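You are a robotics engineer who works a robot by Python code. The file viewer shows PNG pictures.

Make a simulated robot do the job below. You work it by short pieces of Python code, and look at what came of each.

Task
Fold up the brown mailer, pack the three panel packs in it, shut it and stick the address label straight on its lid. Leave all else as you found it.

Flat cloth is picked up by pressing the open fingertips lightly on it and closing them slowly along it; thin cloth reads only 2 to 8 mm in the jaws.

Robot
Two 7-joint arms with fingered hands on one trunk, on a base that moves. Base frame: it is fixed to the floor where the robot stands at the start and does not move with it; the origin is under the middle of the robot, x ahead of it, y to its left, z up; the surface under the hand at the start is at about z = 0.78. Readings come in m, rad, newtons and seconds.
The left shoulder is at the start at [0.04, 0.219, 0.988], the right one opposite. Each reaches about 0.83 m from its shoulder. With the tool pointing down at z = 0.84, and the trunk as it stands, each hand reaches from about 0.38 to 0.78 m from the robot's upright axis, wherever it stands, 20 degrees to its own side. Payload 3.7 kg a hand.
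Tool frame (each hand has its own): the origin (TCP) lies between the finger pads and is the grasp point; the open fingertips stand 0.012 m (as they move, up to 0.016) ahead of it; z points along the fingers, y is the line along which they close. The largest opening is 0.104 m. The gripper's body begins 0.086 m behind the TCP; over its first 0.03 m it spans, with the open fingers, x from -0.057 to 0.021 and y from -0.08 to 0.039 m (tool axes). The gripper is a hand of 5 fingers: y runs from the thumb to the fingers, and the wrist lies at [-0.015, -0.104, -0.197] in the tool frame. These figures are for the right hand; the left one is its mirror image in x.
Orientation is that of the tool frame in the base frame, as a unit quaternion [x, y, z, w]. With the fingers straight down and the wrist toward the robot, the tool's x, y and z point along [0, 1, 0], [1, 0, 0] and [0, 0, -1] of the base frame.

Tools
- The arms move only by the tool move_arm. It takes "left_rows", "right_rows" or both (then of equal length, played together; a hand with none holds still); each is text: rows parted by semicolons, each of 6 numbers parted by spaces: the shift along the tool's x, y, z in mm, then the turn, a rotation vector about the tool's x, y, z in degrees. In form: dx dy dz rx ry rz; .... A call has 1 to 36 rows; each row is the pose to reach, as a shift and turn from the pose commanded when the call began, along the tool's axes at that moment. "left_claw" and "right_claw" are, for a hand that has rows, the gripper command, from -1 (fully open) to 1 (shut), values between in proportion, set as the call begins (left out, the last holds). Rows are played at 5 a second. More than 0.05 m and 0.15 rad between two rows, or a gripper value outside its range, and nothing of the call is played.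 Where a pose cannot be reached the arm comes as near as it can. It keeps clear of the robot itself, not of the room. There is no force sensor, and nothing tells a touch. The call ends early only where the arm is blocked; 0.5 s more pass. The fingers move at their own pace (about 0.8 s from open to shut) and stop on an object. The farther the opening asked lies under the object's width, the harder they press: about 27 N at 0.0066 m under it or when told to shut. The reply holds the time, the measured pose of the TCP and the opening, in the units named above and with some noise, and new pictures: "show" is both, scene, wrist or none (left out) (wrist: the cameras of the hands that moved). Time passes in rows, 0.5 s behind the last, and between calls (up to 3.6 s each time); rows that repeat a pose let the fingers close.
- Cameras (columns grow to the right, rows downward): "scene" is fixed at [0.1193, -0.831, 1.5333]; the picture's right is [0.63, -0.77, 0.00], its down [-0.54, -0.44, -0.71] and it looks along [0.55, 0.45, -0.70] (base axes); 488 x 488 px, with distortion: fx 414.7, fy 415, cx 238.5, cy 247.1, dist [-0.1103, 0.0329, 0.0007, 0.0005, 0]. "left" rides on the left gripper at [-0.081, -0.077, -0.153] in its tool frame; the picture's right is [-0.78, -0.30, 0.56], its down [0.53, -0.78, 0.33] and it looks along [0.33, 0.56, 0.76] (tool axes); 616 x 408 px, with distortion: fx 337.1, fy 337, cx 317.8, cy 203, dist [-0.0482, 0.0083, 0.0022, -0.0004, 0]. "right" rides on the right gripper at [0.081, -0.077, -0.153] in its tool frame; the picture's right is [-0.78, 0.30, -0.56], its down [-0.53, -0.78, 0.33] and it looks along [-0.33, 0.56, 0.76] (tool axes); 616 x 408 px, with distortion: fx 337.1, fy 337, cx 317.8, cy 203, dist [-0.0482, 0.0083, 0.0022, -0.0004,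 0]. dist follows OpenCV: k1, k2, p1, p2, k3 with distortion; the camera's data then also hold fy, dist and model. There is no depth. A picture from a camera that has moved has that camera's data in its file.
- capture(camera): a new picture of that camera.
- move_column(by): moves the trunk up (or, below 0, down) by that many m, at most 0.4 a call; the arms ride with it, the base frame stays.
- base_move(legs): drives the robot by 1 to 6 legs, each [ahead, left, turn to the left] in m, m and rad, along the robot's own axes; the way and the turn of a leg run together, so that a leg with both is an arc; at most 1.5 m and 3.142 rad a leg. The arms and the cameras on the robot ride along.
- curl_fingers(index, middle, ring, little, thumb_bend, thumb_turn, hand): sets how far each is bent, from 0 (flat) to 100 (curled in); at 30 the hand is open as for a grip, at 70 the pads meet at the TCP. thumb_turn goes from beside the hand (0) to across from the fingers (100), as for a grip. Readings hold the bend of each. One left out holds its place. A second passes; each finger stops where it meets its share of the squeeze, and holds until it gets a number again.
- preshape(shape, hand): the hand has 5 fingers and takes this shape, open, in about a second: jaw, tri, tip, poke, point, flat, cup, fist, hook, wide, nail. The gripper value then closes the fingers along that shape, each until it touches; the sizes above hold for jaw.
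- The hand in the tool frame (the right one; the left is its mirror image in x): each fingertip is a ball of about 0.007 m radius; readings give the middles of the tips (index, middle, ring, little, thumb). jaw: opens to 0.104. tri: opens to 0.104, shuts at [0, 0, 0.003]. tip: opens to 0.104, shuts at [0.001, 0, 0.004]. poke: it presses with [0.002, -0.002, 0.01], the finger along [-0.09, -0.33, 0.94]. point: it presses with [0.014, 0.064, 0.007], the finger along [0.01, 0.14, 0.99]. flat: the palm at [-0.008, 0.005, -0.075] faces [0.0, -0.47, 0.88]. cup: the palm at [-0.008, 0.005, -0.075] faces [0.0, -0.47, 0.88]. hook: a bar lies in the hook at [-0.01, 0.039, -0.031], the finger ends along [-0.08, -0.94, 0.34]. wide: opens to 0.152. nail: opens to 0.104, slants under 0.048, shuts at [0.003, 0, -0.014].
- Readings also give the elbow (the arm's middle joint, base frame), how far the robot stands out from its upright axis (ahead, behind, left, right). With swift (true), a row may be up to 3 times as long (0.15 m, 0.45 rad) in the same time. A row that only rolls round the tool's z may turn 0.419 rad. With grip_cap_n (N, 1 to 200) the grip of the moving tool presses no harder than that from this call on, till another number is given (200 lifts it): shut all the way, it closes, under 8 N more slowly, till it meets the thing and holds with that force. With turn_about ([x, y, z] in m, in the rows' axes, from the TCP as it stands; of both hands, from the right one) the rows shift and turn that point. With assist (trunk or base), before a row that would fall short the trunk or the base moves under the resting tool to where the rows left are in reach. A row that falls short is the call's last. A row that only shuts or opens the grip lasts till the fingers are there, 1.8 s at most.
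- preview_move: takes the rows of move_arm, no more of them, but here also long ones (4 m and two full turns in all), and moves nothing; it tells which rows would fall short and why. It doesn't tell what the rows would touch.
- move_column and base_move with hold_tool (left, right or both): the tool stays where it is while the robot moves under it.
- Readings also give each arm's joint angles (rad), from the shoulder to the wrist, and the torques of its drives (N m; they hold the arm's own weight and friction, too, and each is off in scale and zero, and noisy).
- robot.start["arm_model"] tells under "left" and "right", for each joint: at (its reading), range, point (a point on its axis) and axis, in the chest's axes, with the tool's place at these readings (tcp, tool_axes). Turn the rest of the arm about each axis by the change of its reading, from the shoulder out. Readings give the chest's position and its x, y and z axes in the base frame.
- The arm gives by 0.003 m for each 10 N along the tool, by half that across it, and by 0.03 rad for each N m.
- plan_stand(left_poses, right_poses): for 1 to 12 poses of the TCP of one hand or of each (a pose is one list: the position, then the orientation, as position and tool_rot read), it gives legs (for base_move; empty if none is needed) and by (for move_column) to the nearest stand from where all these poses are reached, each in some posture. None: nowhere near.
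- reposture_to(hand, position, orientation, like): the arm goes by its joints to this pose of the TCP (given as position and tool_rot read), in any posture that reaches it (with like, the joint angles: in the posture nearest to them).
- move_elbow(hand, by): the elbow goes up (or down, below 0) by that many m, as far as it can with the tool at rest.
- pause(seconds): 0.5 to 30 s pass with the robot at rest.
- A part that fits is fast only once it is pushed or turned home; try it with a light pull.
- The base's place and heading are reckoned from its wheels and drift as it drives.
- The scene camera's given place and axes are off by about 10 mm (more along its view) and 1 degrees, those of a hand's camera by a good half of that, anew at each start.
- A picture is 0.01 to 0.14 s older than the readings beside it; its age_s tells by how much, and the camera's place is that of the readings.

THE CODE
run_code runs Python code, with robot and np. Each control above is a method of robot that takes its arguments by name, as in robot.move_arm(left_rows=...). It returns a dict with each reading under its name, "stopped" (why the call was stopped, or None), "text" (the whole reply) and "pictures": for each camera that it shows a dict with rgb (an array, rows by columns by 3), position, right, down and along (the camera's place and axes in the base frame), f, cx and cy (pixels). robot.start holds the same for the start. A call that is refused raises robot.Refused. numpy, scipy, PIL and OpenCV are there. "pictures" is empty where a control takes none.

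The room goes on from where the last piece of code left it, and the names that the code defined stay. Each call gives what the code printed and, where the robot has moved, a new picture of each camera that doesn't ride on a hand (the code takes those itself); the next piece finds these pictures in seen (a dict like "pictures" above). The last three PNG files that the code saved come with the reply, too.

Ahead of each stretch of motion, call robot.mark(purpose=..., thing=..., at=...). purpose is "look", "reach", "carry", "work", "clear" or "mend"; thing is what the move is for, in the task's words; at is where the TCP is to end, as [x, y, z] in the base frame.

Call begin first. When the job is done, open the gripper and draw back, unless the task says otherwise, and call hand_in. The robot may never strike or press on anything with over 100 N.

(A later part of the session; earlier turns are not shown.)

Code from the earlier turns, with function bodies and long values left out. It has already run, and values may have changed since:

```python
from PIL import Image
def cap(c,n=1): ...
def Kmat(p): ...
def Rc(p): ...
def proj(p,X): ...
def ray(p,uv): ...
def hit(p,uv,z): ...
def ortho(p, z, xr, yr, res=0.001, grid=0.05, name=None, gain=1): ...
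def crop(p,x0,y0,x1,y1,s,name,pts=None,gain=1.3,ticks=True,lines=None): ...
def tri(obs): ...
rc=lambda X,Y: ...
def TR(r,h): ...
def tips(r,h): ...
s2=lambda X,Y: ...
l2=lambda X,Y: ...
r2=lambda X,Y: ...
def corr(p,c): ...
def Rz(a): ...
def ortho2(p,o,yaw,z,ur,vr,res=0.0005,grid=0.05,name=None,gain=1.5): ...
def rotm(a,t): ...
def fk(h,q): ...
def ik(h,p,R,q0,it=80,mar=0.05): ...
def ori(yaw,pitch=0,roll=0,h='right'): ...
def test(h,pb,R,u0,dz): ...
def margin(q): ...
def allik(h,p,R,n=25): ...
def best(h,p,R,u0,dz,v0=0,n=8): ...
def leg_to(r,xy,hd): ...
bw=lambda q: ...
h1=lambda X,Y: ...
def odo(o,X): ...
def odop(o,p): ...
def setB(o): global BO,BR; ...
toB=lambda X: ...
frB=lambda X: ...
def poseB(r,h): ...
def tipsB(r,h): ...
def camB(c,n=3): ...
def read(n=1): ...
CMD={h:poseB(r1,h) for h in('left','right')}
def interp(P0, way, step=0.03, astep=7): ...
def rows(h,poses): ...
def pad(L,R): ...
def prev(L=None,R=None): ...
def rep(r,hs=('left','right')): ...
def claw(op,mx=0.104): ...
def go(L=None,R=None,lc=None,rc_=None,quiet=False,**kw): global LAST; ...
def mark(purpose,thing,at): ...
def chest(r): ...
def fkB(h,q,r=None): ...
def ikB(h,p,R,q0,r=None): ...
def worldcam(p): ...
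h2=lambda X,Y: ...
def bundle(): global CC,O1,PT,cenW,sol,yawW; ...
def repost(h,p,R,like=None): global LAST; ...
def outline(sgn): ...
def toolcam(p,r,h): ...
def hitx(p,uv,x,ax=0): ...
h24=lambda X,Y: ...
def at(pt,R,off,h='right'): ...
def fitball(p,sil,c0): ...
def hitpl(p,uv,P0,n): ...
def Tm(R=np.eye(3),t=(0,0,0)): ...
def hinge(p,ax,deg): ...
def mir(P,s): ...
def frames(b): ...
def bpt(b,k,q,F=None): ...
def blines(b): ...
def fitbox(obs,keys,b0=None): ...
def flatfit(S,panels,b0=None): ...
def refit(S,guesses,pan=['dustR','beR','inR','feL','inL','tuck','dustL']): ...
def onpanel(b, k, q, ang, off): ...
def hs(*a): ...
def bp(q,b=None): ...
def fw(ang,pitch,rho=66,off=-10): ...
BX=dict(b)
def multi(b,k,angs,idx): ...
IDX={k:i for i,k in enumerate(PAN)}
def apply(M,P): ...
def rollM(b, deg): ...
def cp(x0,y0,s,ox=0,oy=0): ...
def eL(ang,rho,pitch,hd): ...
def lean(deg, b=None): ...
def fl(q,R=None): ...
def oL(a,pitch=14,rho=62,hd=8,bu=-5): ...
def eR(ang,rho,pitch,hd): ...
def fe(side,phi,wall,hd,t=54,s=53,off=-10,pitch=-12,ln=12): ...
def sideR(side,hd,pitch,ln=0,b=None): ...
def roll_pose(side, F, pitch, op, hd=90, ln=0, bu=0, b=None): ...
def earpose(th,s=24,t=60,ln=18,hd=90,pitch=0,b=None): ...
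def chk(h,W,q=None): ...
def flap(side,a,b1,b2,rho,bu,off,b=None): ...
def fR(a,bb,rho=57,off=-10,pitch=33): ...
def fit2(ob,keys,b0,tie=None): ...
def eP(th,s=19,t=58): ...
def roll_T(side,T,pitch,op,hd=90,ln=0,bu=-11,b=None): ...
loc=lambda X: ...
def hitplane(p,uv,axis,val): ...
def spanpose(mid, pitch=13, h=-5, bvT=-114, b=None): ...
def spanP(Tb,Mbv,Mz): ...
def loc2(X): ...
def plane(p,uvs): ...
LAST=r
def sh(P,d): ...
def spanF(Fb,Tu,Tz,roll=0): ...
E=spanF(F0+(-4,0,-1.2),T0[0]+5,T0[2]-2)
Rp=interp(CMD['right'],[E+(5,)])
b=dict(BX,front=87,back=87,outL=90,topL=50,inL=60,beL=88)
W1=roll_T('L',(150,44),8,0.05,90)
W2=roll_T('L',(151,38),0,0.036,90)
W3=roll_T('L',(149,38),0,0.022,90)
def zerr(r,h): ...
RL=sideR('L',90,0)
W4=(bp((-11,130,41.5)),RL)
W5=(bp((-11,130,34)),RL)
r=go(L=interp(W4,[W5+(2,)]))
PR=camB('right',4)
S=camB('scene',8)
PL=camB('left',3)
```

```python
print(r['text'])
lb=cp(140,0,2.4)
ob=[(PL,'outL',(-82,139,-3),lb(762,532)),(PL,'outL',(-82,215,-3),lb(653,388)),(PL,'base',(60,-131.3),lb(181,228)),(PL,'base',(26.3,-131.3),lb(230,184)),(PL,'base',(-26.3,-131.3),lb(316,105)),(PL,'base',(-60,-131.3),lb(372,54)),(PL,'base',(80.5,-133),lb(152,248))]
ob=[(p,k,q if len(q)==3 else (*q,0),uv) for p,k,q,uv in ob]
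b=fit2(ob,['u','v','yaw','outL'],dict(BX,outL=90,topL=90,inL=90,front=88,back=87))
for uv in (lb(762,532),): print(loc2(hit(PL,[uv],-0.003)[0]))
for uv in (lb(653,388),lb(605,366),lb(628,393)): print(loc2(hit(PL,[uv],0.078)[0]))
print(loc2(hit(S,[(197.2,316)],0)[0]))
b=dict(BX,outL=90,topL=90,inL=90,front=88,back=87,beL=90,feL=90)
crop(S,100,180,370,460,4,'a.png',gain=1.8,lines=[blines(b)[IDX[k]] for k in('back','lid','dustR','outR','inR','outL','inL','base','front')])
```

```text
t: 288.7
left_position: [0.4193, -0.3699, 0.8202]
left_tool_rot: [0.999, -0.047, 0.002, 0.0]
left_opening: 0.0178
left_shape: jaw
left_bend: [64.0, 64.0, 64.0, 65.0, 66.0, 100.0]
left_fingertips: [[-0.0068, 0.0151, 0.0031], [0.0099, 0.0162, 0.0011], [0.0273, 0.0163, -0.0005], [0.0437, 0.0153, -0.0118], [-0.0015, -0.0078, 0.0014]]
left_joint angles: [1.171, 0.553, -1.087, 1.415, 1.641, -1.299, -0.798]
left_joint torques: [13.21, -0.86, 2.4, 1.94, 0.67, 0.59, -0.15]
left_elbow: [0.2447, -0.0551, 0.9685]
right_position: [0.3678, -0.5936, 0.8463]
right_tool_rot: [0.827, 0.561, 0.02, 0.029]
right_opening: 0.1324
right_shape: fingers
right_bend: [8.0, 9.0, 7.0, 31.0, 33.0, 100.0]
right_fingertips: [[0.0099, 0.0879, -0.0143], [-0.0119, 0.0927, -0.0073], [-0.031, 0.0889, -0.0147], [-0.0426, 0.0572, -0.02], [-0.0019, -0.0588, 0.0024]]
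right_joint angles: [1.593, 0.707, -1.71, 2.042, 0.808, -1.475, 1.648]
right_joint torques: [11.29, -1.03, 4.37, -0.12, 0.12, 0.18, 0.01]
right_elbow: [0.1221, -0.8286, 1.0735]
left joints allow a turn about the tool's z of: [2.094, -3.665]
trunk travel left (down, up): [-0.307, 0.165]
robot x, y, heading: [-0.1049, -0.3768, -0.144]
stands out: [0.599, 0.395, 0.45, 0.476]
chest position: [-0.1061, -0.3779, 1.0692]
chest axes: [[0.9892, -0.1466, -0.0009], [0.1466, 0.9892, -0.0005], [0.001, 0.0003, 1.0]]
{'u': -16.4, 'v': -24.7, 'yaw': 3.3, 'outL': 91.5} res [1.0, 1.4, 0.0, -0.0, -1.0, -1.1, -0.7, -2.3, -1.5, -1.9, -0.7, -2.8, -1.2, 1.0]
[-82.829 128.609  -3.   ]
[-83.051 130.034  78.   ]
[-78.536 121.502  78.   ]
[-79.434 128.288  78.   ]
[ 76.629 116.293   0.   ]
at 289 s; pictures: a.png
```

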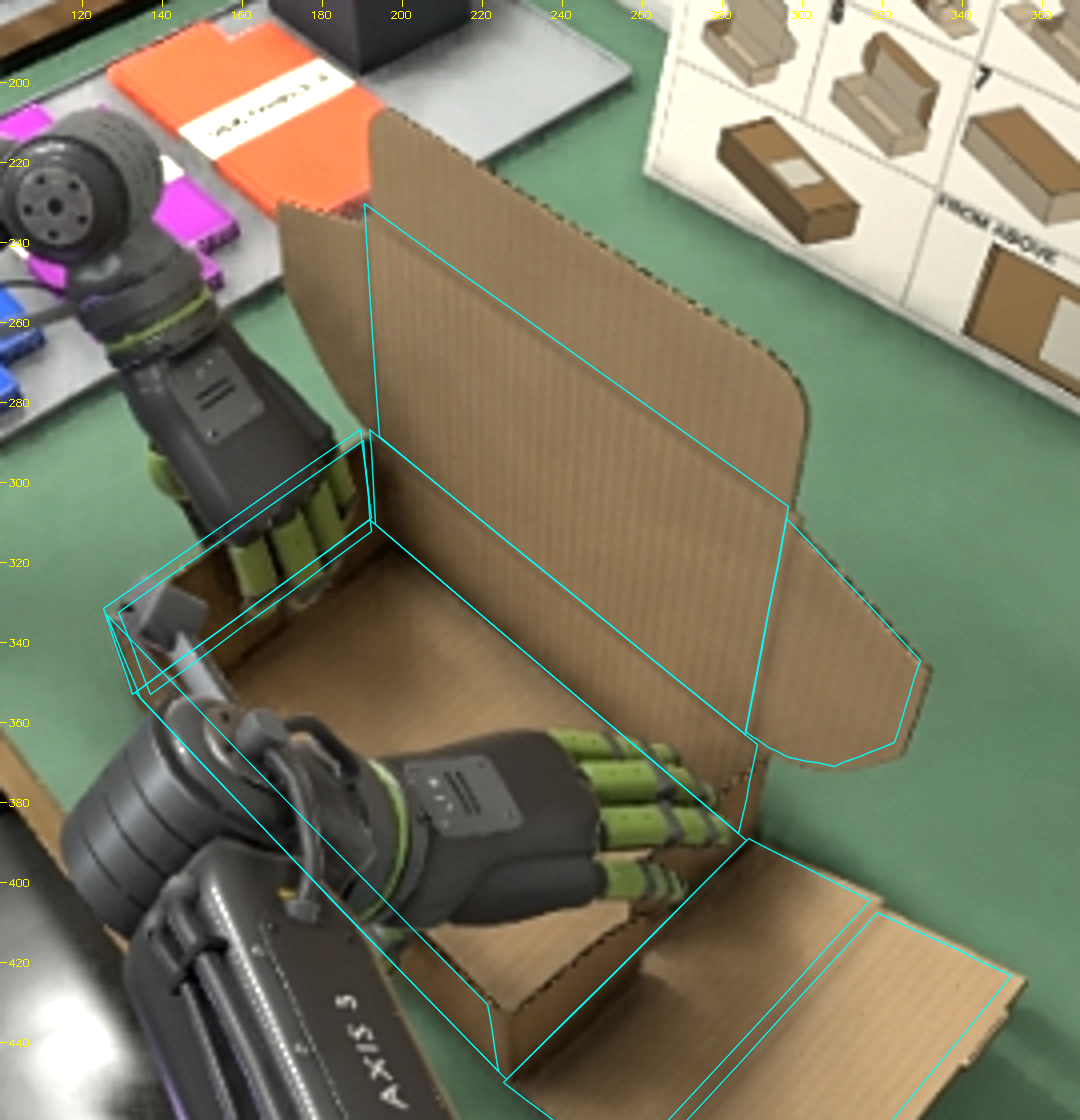

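```python
fa=cp(100,180,4)
ob2=ob+[(S,'dustR',(286,-196,0),fa(930,668)),(S,'inR',(75.5,-298,0),fa(1025,980)),(S,'outR',(82,-215,0),fa(881,903)),(S,'front',(-158.5,-134,0),fa(507,1010)),(S,'dustL',(286,196,0),fa(281,203))]
b=fit2(ob2,['u','v','yaw','outL','back','front','outR'],dict(BX,outL=90,topL=90,inL=90,front=88,back=87))
BX.update({k:float(b[k]) for k in ('u','v','yaw','back','front','outR')},outL=90,topL=90,inL=90,beL=90,feL=90)
print([loc2(x).round(1) for x in tipsB(LAST,'left')]); print([loc2(x).round(1) for x in tipsB(LAST,'right')])
crop(PR,0,0,616,408,2,'a.png',gain=1.6,lines=blines(BX))
BN=dict(BX,u=-15,v=55,yaw=0)
q=None
for F,p,op,hd in [((310,55),52,0.03,68),((278,46),52,0.03,68),((255,80),50,0.045,68),((228,97),50,0.06,70),((201,114),48,0.06,74),((172,125),47,0.06,80),((142,130),45,0.06,86),((112,124),43,0.06,90),((96,102),43,0.06,90)]:
    P=roll_pose('R',F,p,op,hd,b=BN)
    if q is None: q=chk('right',interp(CMD['right'],[P],step=0.2,astep=20))
    q=chk('right',[P],q); print('   wrist',((P[0]+P[1]@[-0.015,-0.104,-0.197])*1000).round(0))
q=chk('right',[roll_T('R',(150,44),8,0.05,90,b=BN),roll_T('R',(149,38),0,0.022,90,b=BN)],q)
```

```text
{'u': -16.7, 'v': -22.5, 'yaw': 3.2, 'outL': 93.3, 'back': 87.9, 'front': 89.1, 'outR': 26.0} res [3.2, 4.9, -0.1, 0.1, -0.5, -0.3, -0.0, -1.5, -0.7, -1.1, 0.3, -2.1, -0.7, 1.9, 1.0, 0.5, 1.3, -0.6, 1.4, 0.3, 0.6, 0.6, -0.8, -1.2]
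[array([-15.3, 122.7,  32.7]), array([  1.4, 121.4,  34.8]), array([ 18.8, 121.1,  36.5]), array([ 35.1, 121.9,  47.8]), array([ -9.7, 145.5,  34.4])]
[array([  44.4, -105.3,   82.4]), array([  43.1, -127.7,   75.7]), array([  33.3, -144.7,   82.9]), array([  -0.6, -146.5,   85.9]), array([-97.9, -74.1,  55.4])]
[ -50. -145.   57.] [ 1.54  0.99 -1.75  2.14  0.6  -1.06  1.47] e 0.0000 m 0.37 elb [-326. -439.  277.]
[ -45. -176.   53.] [ 1.46  1.21 -1.78  2.09  0.45 -0.52  1.3 ] e 0.0001 m 0.43 elb [-388. -474.  269.]
[ -41. -206.   49.] [ 1.44  1.29 -1.86  1.87  0.38  0.08  1.16] e 0.0001 m 0.64 elb [-414. -484.  267.]
[ -36. -237.   45.] [ 1.36  1.23 -1.87  1.53  0.33  0.66  1.07] e 0.0001 m 0.70 elb [-399. -477.  256.]
[ -32. -267.   41.] [ 1.27  1.05 -1.85  1.05  0.32  1.26  1.  ] e 0.0000 m 0.72 elb [-352. -450.  229.]
[ -32. -267.   41.] [ 1.27  1.05 -1.85  1.05  0.32  1.26  1.  ] e 0.0000 m 0.72 elb [-352. -450.  229.]
   wrist [-100. -476.   80.]
[ -32. -235.   32.] [ 1.25  1.03 -1.84  1.14  0.34  1.16  0.96] e 0.0000 m 0.72 elb [-350. -448.  226.]
   wrist [-100. -444.   71.]
[ -34. -217.   61.] [ 1.35  1.09 -1.86  1.29  0.29  1.03  1.02] e 0.0001 m 0.71 elb [-359. -457.  245.]
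   wrist [-101. -425.  108.]
[ -35. -195.   72.] [ 1.38  1.07 -1.86  1.34  0.27  1.    1.05] e 0.0000 m 0.71 elb [-353. -455.  249.]
   wrist [ -95. -405.  119.]
[ -33. -170.   90.] [ 1.46  1.03 -1.88  1.36  0.21  0.99  1.14] e 0.0000 m 0.68 elb [-340. -447.  260.]
   wrist [ -79. -382.  144.]
[ -31. -144.  101.] [ 1.5   0.95 -1.89  1.3   0.16  1.05  1.2 ] e 0.0001 m 0.67 elb [-317. -431.  266.]
   wrist [ -53. -358.  160.]
[ -28. -116.  107.] [ 1.54  0.84 -1.91  1.23  0.12  1.11  1.25] e 0.0001 m 0.66 elb [-292. -410.  272.]
   wrist [ -28. -329.  173.]
[-26. -87. 102.] [ 1.54  0.75 -1.92  1.18  0.09  1.13  1.27] e 0.0001 m 0.64 elb [-273. -389.  273.]
   wrist [ -11. -298.  176.]
[-26. -71.  80.] [ 1.5   0.72 -1.92  1.17  0.1   1.1   1.23] e 0.0000 m 0.65 elb [-266. -379.  261.]
   wrist [ -11. -282.  154.]
[-26. -64.  52.] [ 1.85  0.52 -2.27  1.32 -0.26  0.84  1.64] e 0.0000 m 0.30 elb [-242. -331.  352.]
[-26. -76.  42.] [ 1.91  0.46 -2.36  1.32 -0.32  0.83  1.72] e 0.0000 m 0.21 elb [-238. -314.  369.]
at 289 s; pictures: a.png
```

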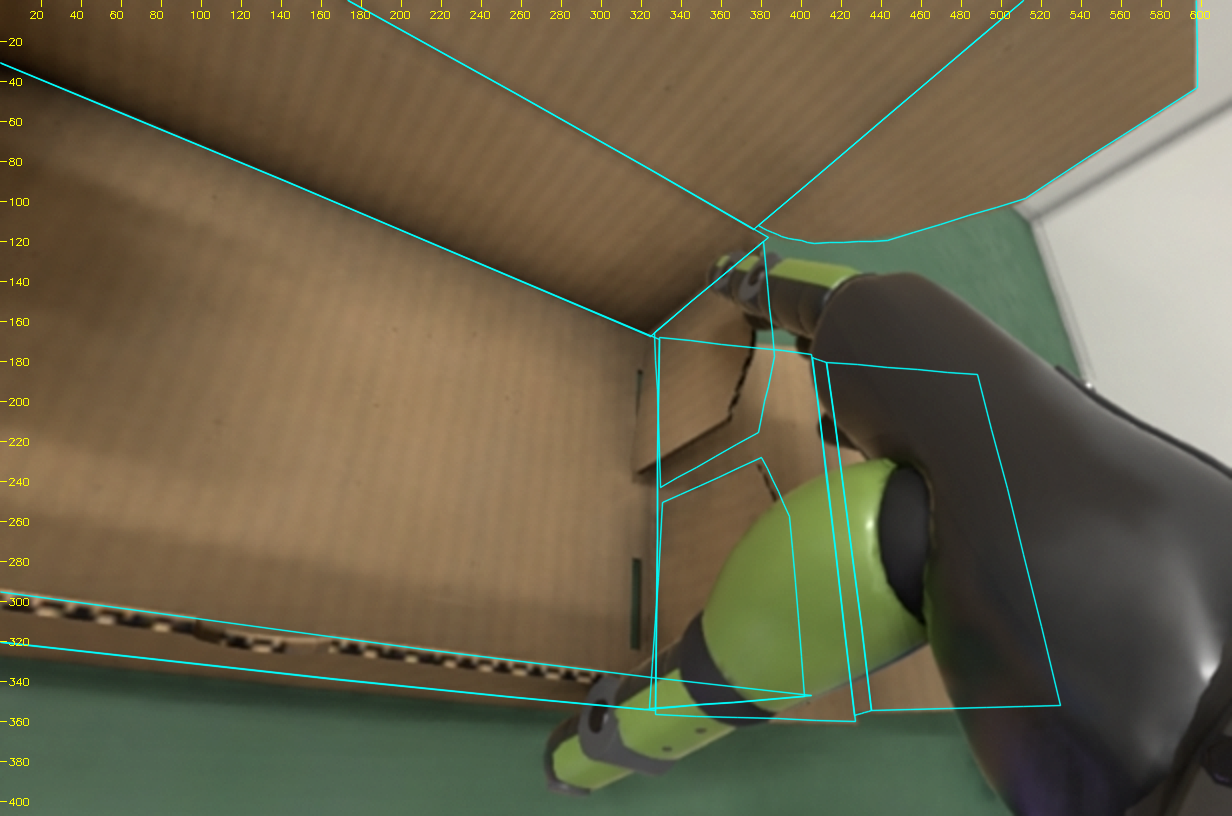

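```python
p,R=poseB(LAST,'left')
def intool(P,uv,x,p=p,R=R):
    d=ray(P,[uv])[0]@R; o=(P['position']-p)@R; t=(x-o[0])/d[0]; return ((o+d*t)*1000).round(1)
for nm,uv in [('PIP.046',(274,168)),('DIP.046',(299,205)),('tip.046',(307,219)),('PIP.018',(281,185)),('thumbIP.018',(319,293)),('thumbIP.046',(330,333)),('knuckle',(215,150))]:
    print(nm,intool(PL,uv,-0.014),intool(PL,uv,-0.007))
for nm,uv in [('MCP',(160,314)),('PIP',(164.5,331))]:
    print(nm,intool(S,uv,-0.006))
crop(PL,200,120,360,360,5,'a.png',gain=2.2,pts=tipsB(LAST,'left'))
```

```text
PIP.046 [-14.   45.5 -36.4] [ -7.   58.  -23.8]
DIP.046 [-14.   26.9 -22.9] [-7.  37.4 -8.8]
tip.046 [-14.   19.2 -19.4] [-7.  28.9 -4.9]
PIP.018 [-14.   34.7 -34.7] [ -7.  46. -22.]
thumbIP.018 [-14.  -23.2 -31.7] [ -7.  -18.1 -18.6]
thumbIP.046 [-14.  -40.1 -33.3] [ -7.  -36.8 -20.4]
knuckle [-14.   31.9 -78. ] [ -7.   42.9 -70. ]
MCP [ -6.   20.  -62.2]
PIP [-6.  22.5 -7.9]
at 289 s; pictures: a.png
```

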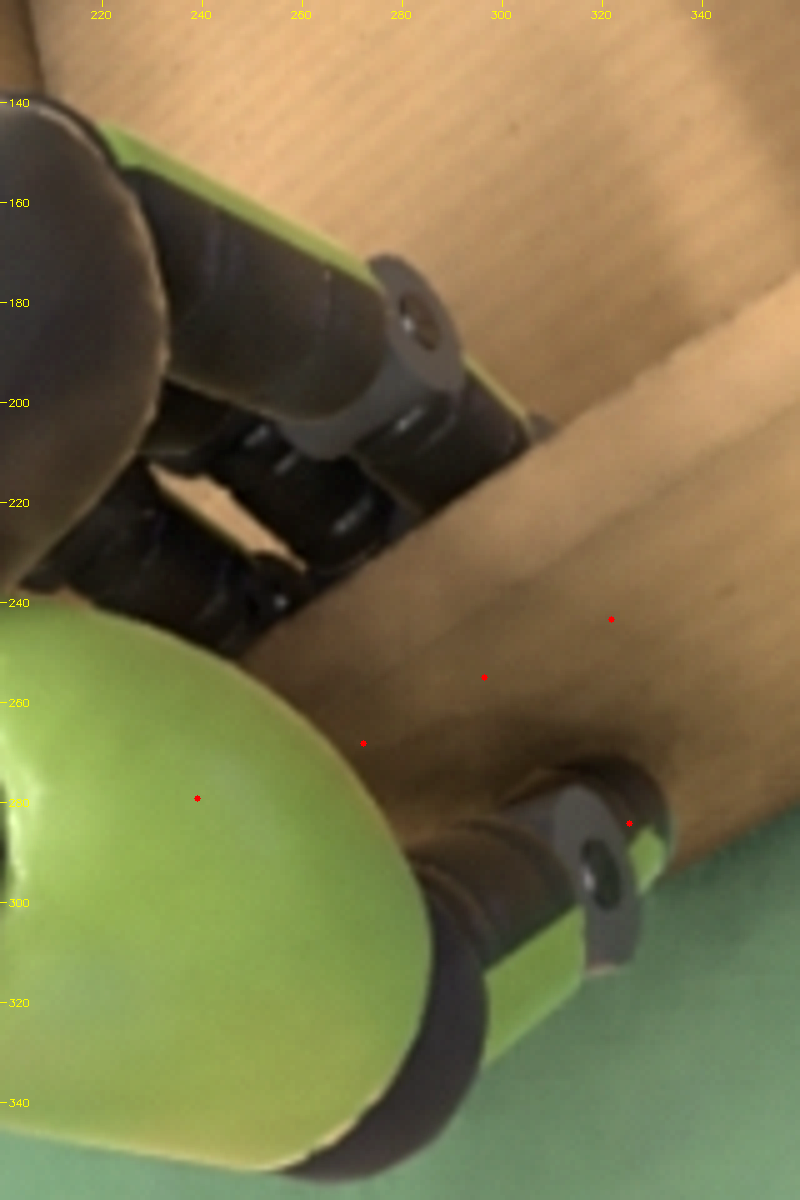

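```python
def carry(P,b0,b1):
    T=frames(b1)['base']@np.linalg.inv(frames(b0)['base']); return (T[:3,:3]@P[0]+T[:3,3],T[:3,:3]@P[1])
BN=dict(BX,u=-15,v=88,yaw=0)
Lup=sh(CMD['left'],(0,0,3)); LN=carry(Lup,BX,BN); LNd=sh(LN,(0,0,-3))
Rup=sh(CMD['right'],(-8,0,50))
Rmid=roll_pose('R',(300,135),35,0.03,62,b=BN)
Rpre=roll_pose('R',(308,50),50,0.03,78,b=BN)
A1R=interp(CMD['right'],[sh(CMD['right'],(-4,0,14))+(1,),Rup+(1,),Rmid+(10,)])
A1L=[CMD['left'],Lup]+interp(Lup,[LN+(8,)])+[LNd]*(len(A1R)-10)
A2R=interp(Rmid,[Rpre+(4,)])
print(len(A1R),len(A1L))
q=chk('right',A1R[::2]+A2R); chk('left',A1L[::3]); prev(L=A1L,R=A1R+A2R)
for P in A1R+A2R: print((P[0]*1000).round(0),'wrist',((P[0]+P[1]@[-0.015,-0.104,-0.197])*1000).round(0),'cam',((P[0]+P[1]@[0.081,-0.077,-0.153])*1000).round(0),'thumb',((P[0]+P[1]@[0,-0.06,0])*1000).round(0))
```

```text
12 12
[ -58. -115.   75.] [ 1.62  0.72 -1.69  2.05  0.85 -1.49  1.63] e 0.0000 m 0.46 elb [-265. -380.  296.]
[ -60. -126.  113.] [ 1.68  0.84 -1.65  2.12  0.88 -1.39  1.48] e 0.0001 m 0.39 elb [-291. -407.  309.]
[ -54. -148.  116.] [ 1.64  1.05 -1.66  2.16  0.84 -1.03  1.22] e 0.0000 m 0.35 elb [-343. -450.  297.]
[ -48. -170.  119.] [ 1.63  1.21 -1.7   2.1   0.99 -0.62  0.81] e 0.0000 m 0.42 elb [-388. -475.  292.]
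[ -43. -192.  122.] [ 1.67  1.29 -1.8   1.94  1.79 -0.34 -0.18] e 0.0000 m 0.58 elb [-410. -483.  293.]
[ -37. -214.  125.] [ 1.36  1.28 -1.48  1.7   2.56 -0.6  -1.15] e 0.0000 m 0.31 elb [-409. -482.  265.]
[ -33. -228.  104.] [ 1.18  1.18 -1.33  1.44  2.81 -0.9  -1.55] e 0.0001 m 0.05 elb [-388. -471.  238.]
[ -32. -230.   81.] [ 0.99  1.09 -1.13  1.3   2.79 -1.05 -1.63] e 0.0002 m 0.07 elb [-378. -458.  205.]
[ -31. -233.   59.] [ 0.93  1.   -1.07  1.12  2.81 -1.22 -1.73] e 0.0000 m 0.05 elb [-362. -442.  182.]
[ -29. -235.   36.] [ 0.91  0.88 -1.04  0.91  2.81 -1.4  -1.82] e 0.0000 m 0.05 elb [-341. -418.  162.]
[-35. 115.  34.] [ 1.17  0.55 -1.09  1.41  1.64 -1.3  -0.8 ] e 0.0000 m 0.71 elb [-249.  403.  183.]
[-32. 143.  37.] [ 1.17  0.6  -1.07  1.4   1.68 -1.33 -0.87] e 0.0000 m 0.68 elb [-256.  416.  186.]
[-29. 184.  37.] [ 1.16  0.66 -1.05  1.36  1.73 -1.38 -0.98] e 0.0001 m 0.63 elb [-266.  434.  190.]
[-25. 226.  37.] [ 1.16  0.71 -1.02  1.3   1.77 -1.43 -1.1 ] e 0.0001 m 0.57 elb [-275.  447.  194.]
every row is in reach
left fingertips at the last pose, as now bent (base frame): [[0.434, -0.277, 0.814], [0.45, -0.279, 0.815], [0.467, -0.282, 0.817], [0.483, -0.284, 0.829], [0.443, -0.254, 0.816]]
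right fingertips at the last pose, as now bent (base frame): [[0.38, -0.671, 0.895], [0.403, -0.671, 0.896], [0.419, -0.685, 0.897], [0.421, -0.712, 0.876], [0.362, -0.752, 0.773]]
[ -58. -115.   75.] wrist [-174. -102.  266.] cam [-122.  -16.  224.] thumb [-117. -101.   72.]
[ -62. -115.  111.] wrist [-178. -103.  302.] cam [-126.  -16.  260.] thumb [-121. -101.  108.]
[ -60. -126.  113.] wrist [-185. -134.  297.] cam [-144.  -40.  259.] thumb [-119. -119.  106.]
[ -57. -137.  114.] wrist [-190. -166.  291.] cam [-159.  -67.  258.] thumb [-116. -138.  105.]
[ -54. -148.  116.] wrist [-192. -198.  284.] cam [-171.  -95.  255.] thumb [-112. -156.  103.]
[ -51. -159.  117.] wrist [-190. -231.  277.] cam [-182. -126.  251.] thumb [-107. -174.  101.]
[ -48. -170.  119.] wrist [-185. -264.  269.] cam [-189. -157.  245.] thumb [-101. -192.   99.]
[ -46. -181.  120.] wrist [-177. -295.  260.] cam [-193. -190.  239.] thumb [ -94. -209.   97.]
[ -43. -192.  122.] wrist [-165. -326.  252.] cam [-194. -223.  232.] thumb [ -86. -225.   96.]
[ -40. -203.  123.] wrist [-151. -355.  244.] cam [-192. -256.  224.] thumb [ -77. -240.   94.]
[ -37. -214.  125.] wrist [-134. -382.  236.] cam [-186. -289.  216.] thumb [ -68. -255.   93.]
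[ -35. -225.  126.] wrist [-114. -407.  228.] cam [-177. -320.  208.] thumb [ -58. -269.   92.]
[ -33. -228.  104.] wrist [-102. -421.  192.] cam [-170. -337.  176.] thumb [ -53. -270.   66.]
[ -32. -230.   81.] wrist [ -89. -433.  156.] cam [-162. -353.  143.] thumb [ -47. -272.   41.]
[ -31. -233.   59.] wrist [ -75. -443.  120.] cam [-153. -368.  110.] thumb [ -42. -273.   16.]
[ -29. -235.   36.] wrist [ -60. -451.   83.] cam [-143. -382.   76.] thumb [ -38. -273.  -10.]
at 289 s; pictures: scene
```

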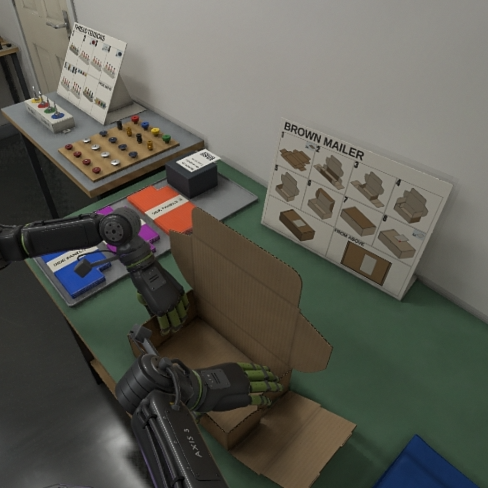

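```python
def rollR(b):
    B1=[roll_pose('R',F,50,0.03,78,b=b) for F in [(287,45),(281,53),(275,63)]]
    C1=[roll_pose('R',F,p,0.06,hd,b=b) for F,p,hd in [((262,76),50,78),((250,87),50,78),((228,101),49,80),((201,114),48,82),((172,125),47,85),((142,130),45,88),((126,130),44,90),((112,124),43,90),((102,114),43,90),((96,102),43,90)]]
    D1=[roll_T('R',(152,48),27,0.052,90,b=b),roll_T('R',(152,44),8,0.05,90,b=b),roll_T('R',(153,38),0,0.036,90,b=b)]
    return B1,C1,D1
B1,C1,D1=rollR(BN)
prev(R=A1R+A2R+B1+C1+D1)
chk('right',B1+C1+D1,q)
```

```text
every row is in reach
right fingertips at the last pose, as now bent (base frame): [[0.408, -0.437, 0.839], [0.43, -0.434, 0.833], [0.449, -0.441, 0.84], [0.456, -0.474, 0.845], [0.398, -0.583, 0.823]]
[ -29. -214.   31.] [ 0.89  0.87 -1.04  0.97  2.81 -1.34 -1.82] e 0.0000 m 0.05 elb [-342. -417.  157.]
[ -29. -208.   39.] [ 0.89  0.89 -1.04  1.02  2.81 -1.31 -1.8 ] e 0.0000 m 0.05 elb [-344. -420.  160.]
[ -29. -202.   49.] [ 0.9   0.9  -1.04  1.06  2.81 -1.28 -1.77] e 0.0000 m 0.05 elb [-346. -423.  163.]
[ -32. -199.   51.] [ 0.89  0.91 -1.04  1.09  2.81 -1.26 -1.77] e 0.0002 m 0.05 elb [-348. -424.  164.]
[ -32. -187.   62.] [ 0.9   0.92 -1.04  1.15  2.81 -1.21 -1.74] e 0.0000 m 0.05 elb [-349. -427.  167.]
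[ -31. -166.   76.] [ 0.95  0.9  -1.06  1.19  2.78 -1.18 -1.69] e 0.0000 m 0.08 elb [-341. -423.  172.]
[ -30. -140.   90.] [ 1.    0.88 -1.08  1.24  2.74 -1.15 -1.63] e 0.0000 m 0.12 elb [-330. -418.  177.]
[ -28. -112.  101.] [ 1.05  0.83 -1.11  1.24  2.71 -1.14 -1.58] e 0.0000 m 0.16 elb [-314. -406.  181.]
[-27. -83. 107.] [ 1.11  0.76 -1.14  1.23  2.66 -1.14 -1.53] e 0.0000 m 0.20 elb [-297. -392.  186.]
[-26. -68. 108.] [ 1.14  0.72 -1.16  1.21  2.64 -1.16 -1.52] e 0.0000 m 0.22 elb [-286. -381.  188.]
[-26. -54. 102.] [ 1.14  0.7  -1.18  1.22  2.62 -1.12 -1.51] e 0.0000 m 0.24 elb [-282. -376.  187.]
[-26. -44.  92.] [ 1.13  0.68 -1.18  1.22  2.61 -1.1  -1.52] e 0.0000 m 0.25 elb [-280. -371.  182.]
[-26. -38.  80.] [ 1.11  0.66 -1.19  1.21  2.61 -1.1  -1.54] e 0.0000 m 0.25 elb [-279. -366.  176.]
[-26. -36.  66.] [ 1.27  0.66 -1.36  1.28  2.4  -1.02 -1.33] e 0.0000 m 0.46 elb [-265. -365.  213.]
[-26. -33.  52.] [ 1.46  0.58 -1.57  1.32  2.17 -1.02 -1.06] e 0.0000 m 0.69 elb [-242. -343.  257.]
[-26. -40.  42.] [ 1.52  0.54 -1.65  1.31  2.08 -1.04 -0.98] e 0.0000 m 0.78 elb [-234. -332.  271.]
at 289 s; pictures: scene
```

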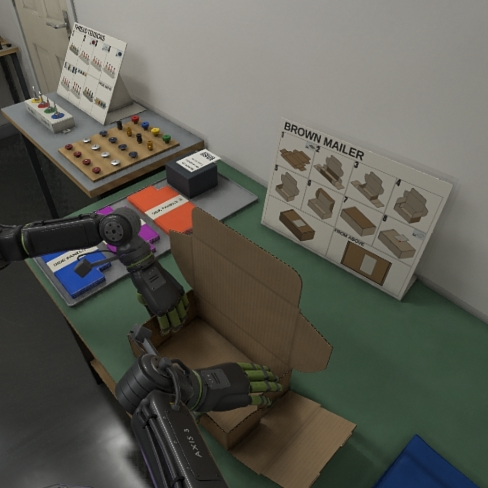

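```python
mark('reach','mailer right side flap',Rpre[0])
r=go(L=A1L,R=A1R)
PR=camB('right',4); S=camB('scene',6); PL=camB('left',3)
BX.update(BN)
b=dict(BX,front=86,back=85)
crop(S,60,150,360,450,4,'a.png',gain=1.6,lines=blines(b))
crop(PR,0,0,616,408,2,'b.png',gain=1.6)
crop(PL,0,0,616,408,2,'c.png',gain=1.6)
```

```text
left p [-23.2 224.7  34.8] err [ 1.9 -1.3  0.8] [-0.1  0.2  0.3] open 0.0135 q [ 1.15  0.72 -1.02  1.3   1.77 -1.43 -1.1 ] elb [-276.  446.  196.]
   tips [[-27.8, 211.2, 31.5], [-12.2, 211.6, 32.8], [4.4, 213.5, 35.7], [19.9, 210.8, 46.6], [-24.2, 228.5, 33.9]] tq [13.9  3.9  3.2  1.3  0.3  0.2 -0.2]
right p [ -34.8 -225.6  123.8] err [-0.3 -0.3 -2.6] [ 0.2  0.3 -0.3] open 0.1319 q [ 1.2   1.24 -1.29  1.57  2.64 -0.78 -1.33] elb [-399. -481.  250.]
   tips [[-13.0, -164.9, 186.1], [7.3, -170.4, 176.2], [23.3, -183.8, 186.8], [19.7, -214.8, 172.8], [-57.1, -266.8, 87.9]] tq [11.   4.2  7.1  0.7  0.8  0.4  0. ]
at 292 s; pictures: scene, a.png, b.png, c.png
```

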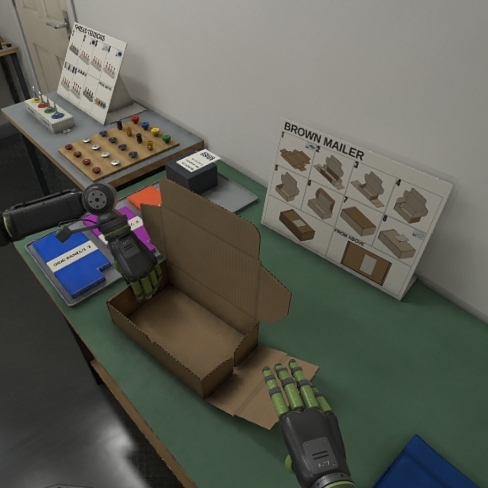

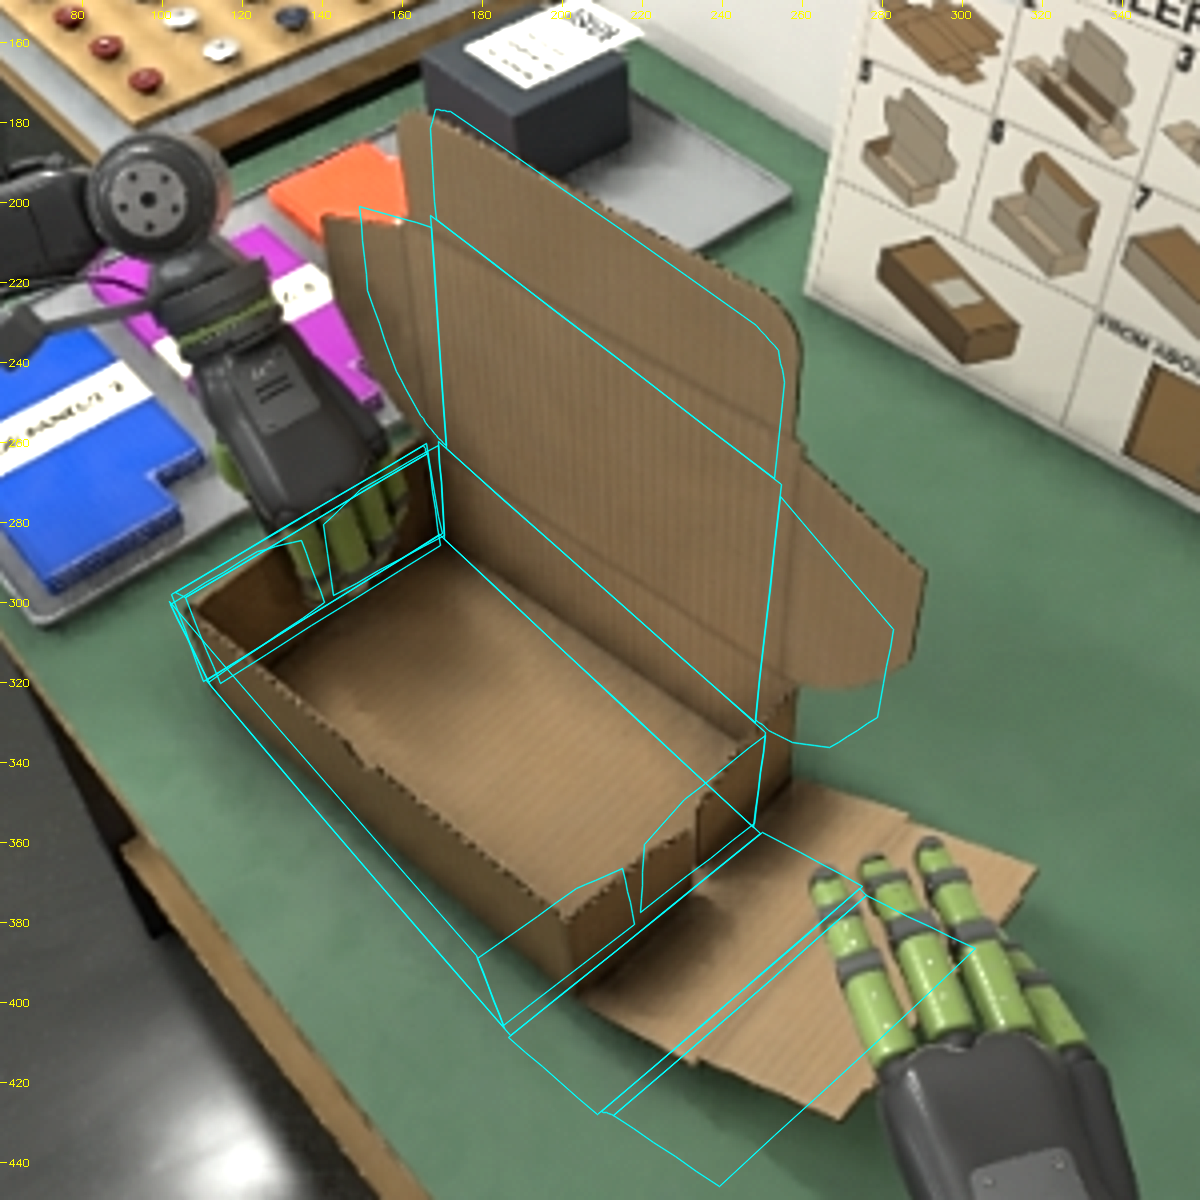

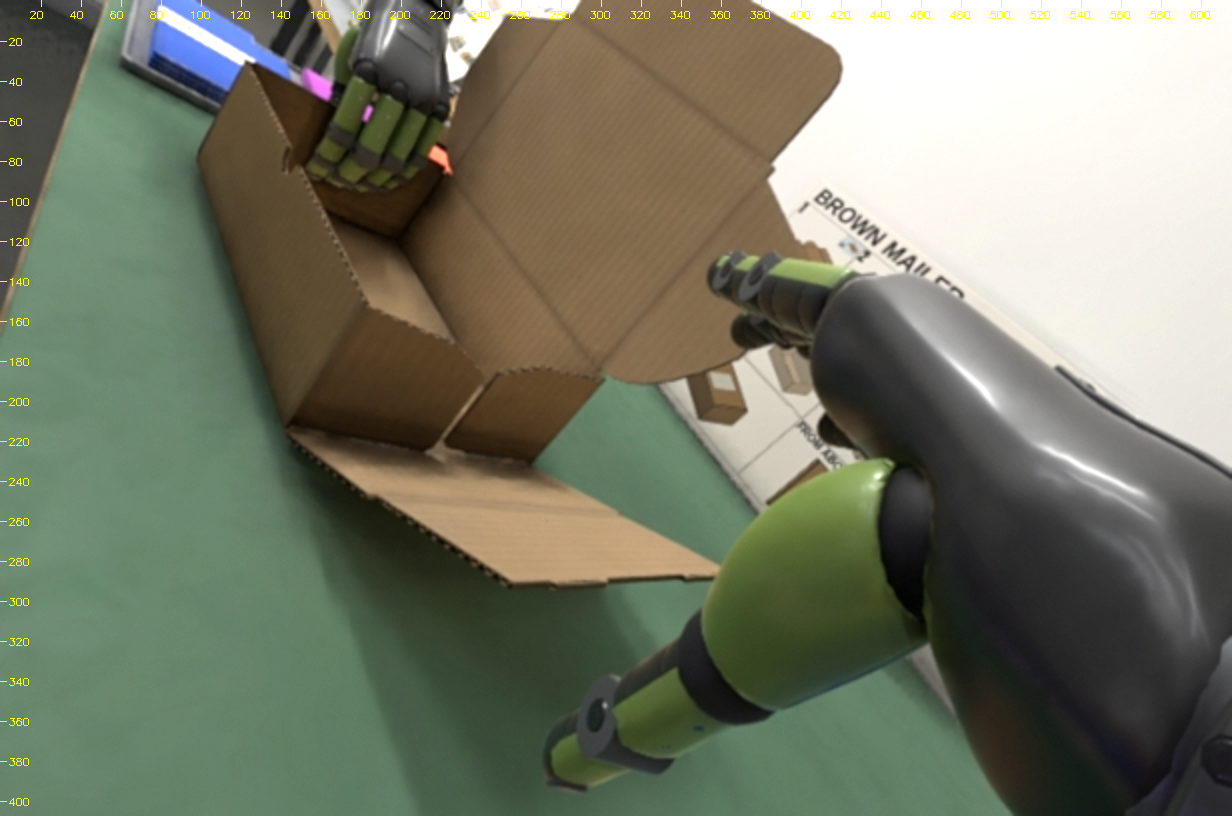

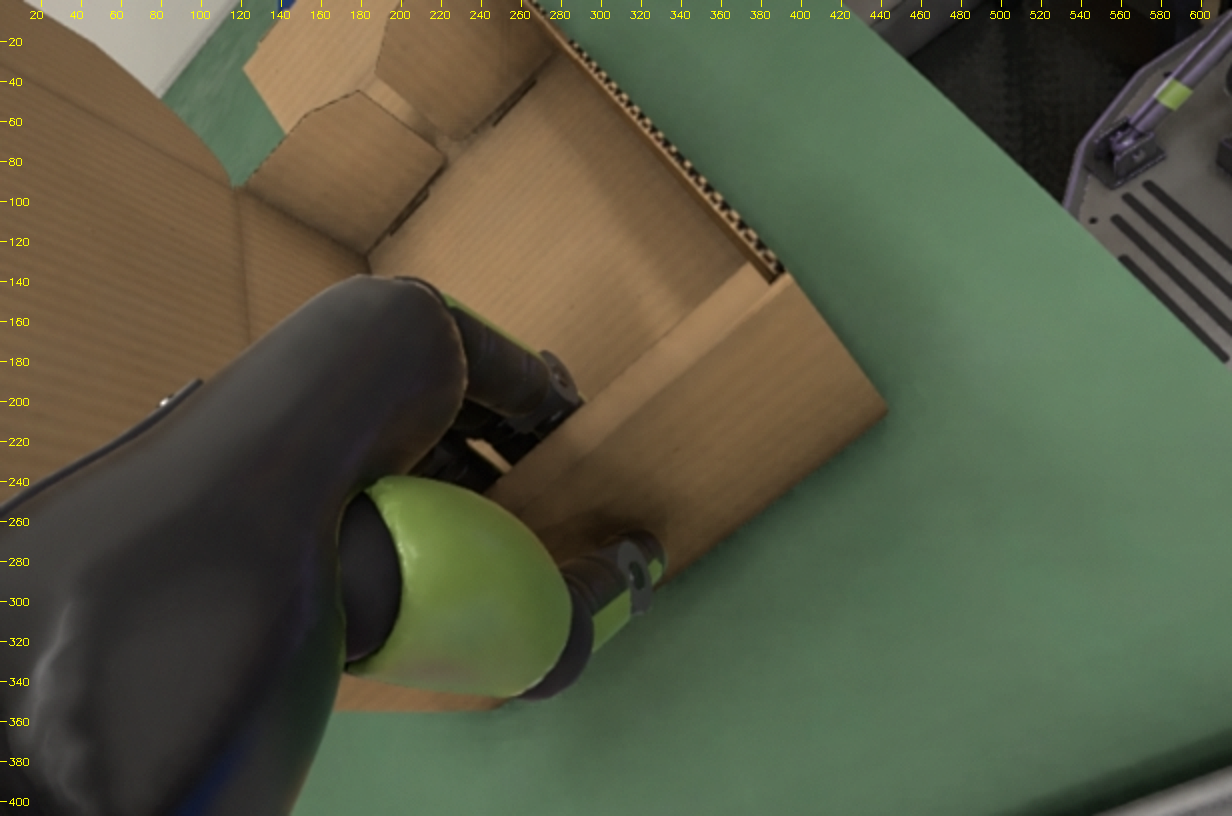

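```python
fa=cp(60,150,4); rb=cp(0,0,2); lb=cp(0,0,2)
ob=[(S,'dustR',(286,-196,0),fa(926,572)),(S,'inR',(75.5,-298,0),fa(1038,868)),(S,'inR',(-75.5,-298,0),fa(840,1117)),(S,'outR',(82,-215,0),fa(908,816)),(S,'outR',(-82,-215,0),fa(694,1062)),(S,'front',(-158.5,-134,0),fa(566,918)),(S,'dustL',(286,196,0),fa(322,215)),(S,'back',(158.5,-134,0),fa(797,690))]
ob+=[(PR,'inR',(-75.5,-298,0),rb(511,584)),(PR,'outR',(-82,-215,0),rb(376,495)),(PR,'outR',(82,-215,0),rb(616,510)),(PR,'front',(-158.5,-134,0),rb(369,304)),(PR,'back',(158.5,-134,0),rb(603,377)),(PR,'front',(-80.5,-134,0),rb(291,426)),(PR,'front',(-158.5,134,0),rb(250,64)),(PR,'lid',(317,-126.5,0),rb(772,170))]
ob+=[(PL,'outL',(-82,139,-2),lb(887,410)),(PL,'outL',(-82,215,-2),lb(789,274)),(PL,'base',(60,-131.3,0),lb(392,231)),(PL,'base',(-60,-131.3,0),lb(535,80)),(PL,'inR',(75.5,-298,0),lb(243,69))]
b=fit2(ob,['u','v','yaw','outL','back','front','outR','topR','lid'],dict(BX,yaw=10),{'inR':'topR'})
BX.update({k:float(b[k]) for k in ('u','v','yaw','back','front','outR','topR','inR','lid')})
print([loc2(x).round(1) for x in tipsB(LAST,'left')])
PR=camB('right',12)
Image.fromarray(hs(crop(PR,120,20,240,140,8,None,gain=3),crop(camB('scene',16),100,250,190,340,10,None,gain=2.6))).save('a.png')
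crop(PR,80,0,460,310,3,'b.png',gain=1.6,lines=blines(BX))
```

```text
{'u': 2.4, 'v': 86.0, 'yaw': 7.7, 'outL': 92.5, 'back': 90.7, 'front': 88.4, 'outR': 27.1, 'topR': -0.0, 'lid': -3.8} res [-0.2, 0.1, 0.3, -0.3, 0.0, 0.7, 0.0, -0.5, -0.4, -0.2, -0.5, 0.0, -0.8, -0.1, -1.5, -0.5, 2.2, 0.7, -2.5, -0.5, 2.7, 2.0, 0.1, -1.2, 0.1, 0.6, 0.2, 1.9, 0.3, 0.1, 1.9, -0.1, 2.6, 0.7, -0.1, 0.0, -1.0, 1.1, 0.6, -0.7, -0.4, -1.5]
[array([-13.1, 128. ,  31.5]), array([  2.4, 126.3,  32.8]), array([ 19. , 126. ,  35.7]), array([ 34. , 121.3,  46.6]), array([ -7.2, 144.8,  33.9])]
at 292 s; pictures: a.png, b.png
```

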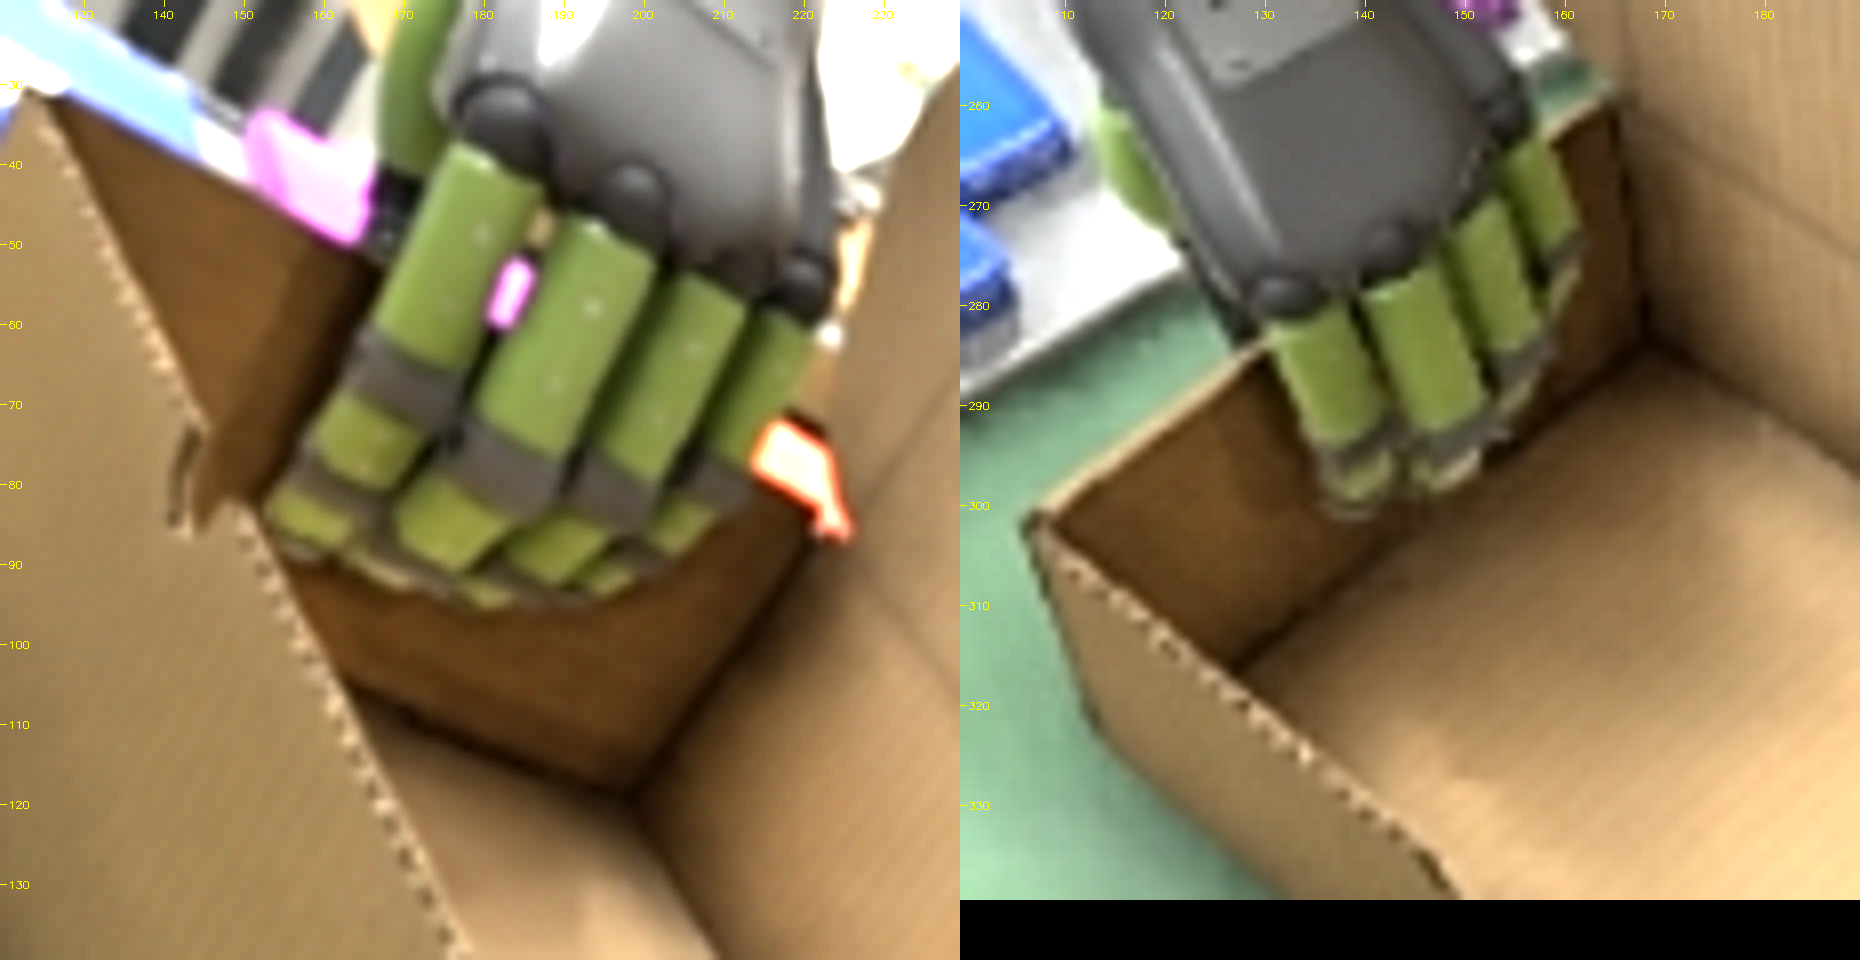

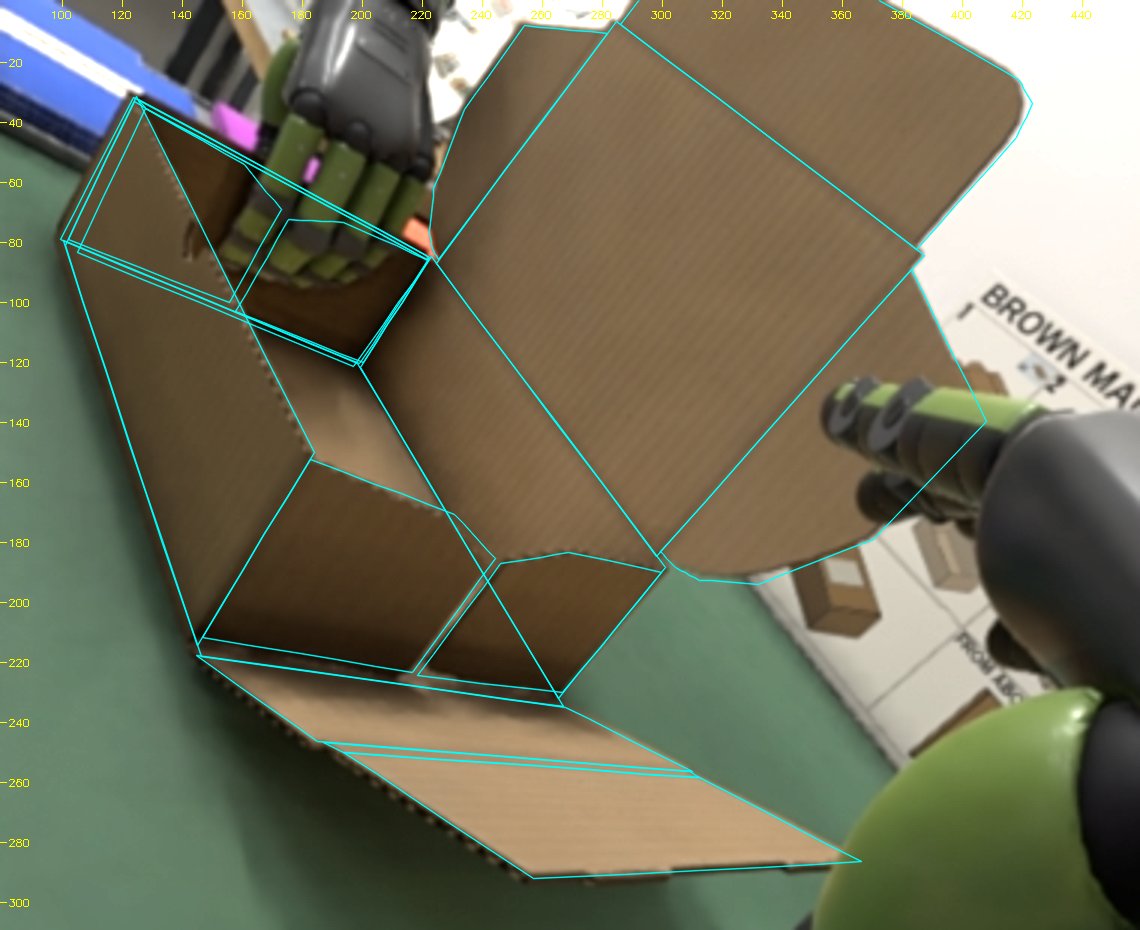

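```python
piv=CMD['left'][0].copy(); dy=-2-BX['yaw']
c=piv[:2]*1000+Rz(np.radians(dy))[:2,:2]@(np.array([BX['u'],BX['v']])-piv[:2]*1000)
BN=dict(BX,u=c[0],v=c[1],yaw=-2); print(c)
Lup=sh(CMD['left'],(0,0,2)); LN=carry(Lup,BX,BN); LNd=sh(LN,(0,0,-3))
Rpre=roll_pose('R',(308,50),50,0.03,80,b=BN)
Rp=interp(CMD['right'],[Rpre+(6,)]); Lp=interp(CMD['left'],[LN+(4,),LNd+(2,)])
r=go(L=Lp,R=Rp,rc_=claw(0.03))
PR=camB('right',4); S=camB('scene',6); PL=camB('left',3)
BX.update(BN)
print([loc2(x).round(1) for x in tipsB(LAST,'right')],r['right_shape'])
crop(S,60,170,380,488,3.5,'a.png',gain=1.6,lines=blines(BX))
crop(PR,0,0,616,408,2,'b.png',gain=1.6,lines=blines(BX))
```

```text
[-21.559  83.402]
left p [-24.3 223.8  34.8] err [ 0.7 -2.2  1.8] [-0.2 -0.2  0.3] open 0.0127 q [ 1.19  0.67 -1.04  1.21  1.81 -1.52 -1.27] elb [-264.  434.  197.]
   tips [[-30.8, 209.7, 32.0], [-15.5, 211.4, 32.9], [0.4, 211.8, 37.0], [15.7, 202.8, 47.0], [-26.0, 227.7, 33.5]] tq [12.7  4.   2.2  1.9  0.3 -0.1 -0.2]
right p [ -47.6 -239.    34.1] err [-0.8  0.7 -2.2] [ 0.2  0.1 -0.1] open 0.0301 q [ 0.74  0.9  -0.78  1.03  2.67 -1.39 -1.74] elb [-368. -426.  143.]
   tips [[-49.9, -221.5, 47.1], [-33.6, -224.6, 47.8], [-18.1, -230.7, 51.6], [-5.1, -241.7, 60.3], [-49.5, -250.7, 14.6]] tq [11.9  7.6  4.8  2.7  1.1 -0.1  0. ]
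[array([ -17.7, -305.7,   47.1]), array([  -1.3, -308.3,   47.8]), array([  14.5, -313.8,   51.6]), array([  27.7, -324.3,   60.3]), array([ -16.3, -334.9,   14.6])] jaw
at 293 s; pictures: scene, a.png, b.png
```

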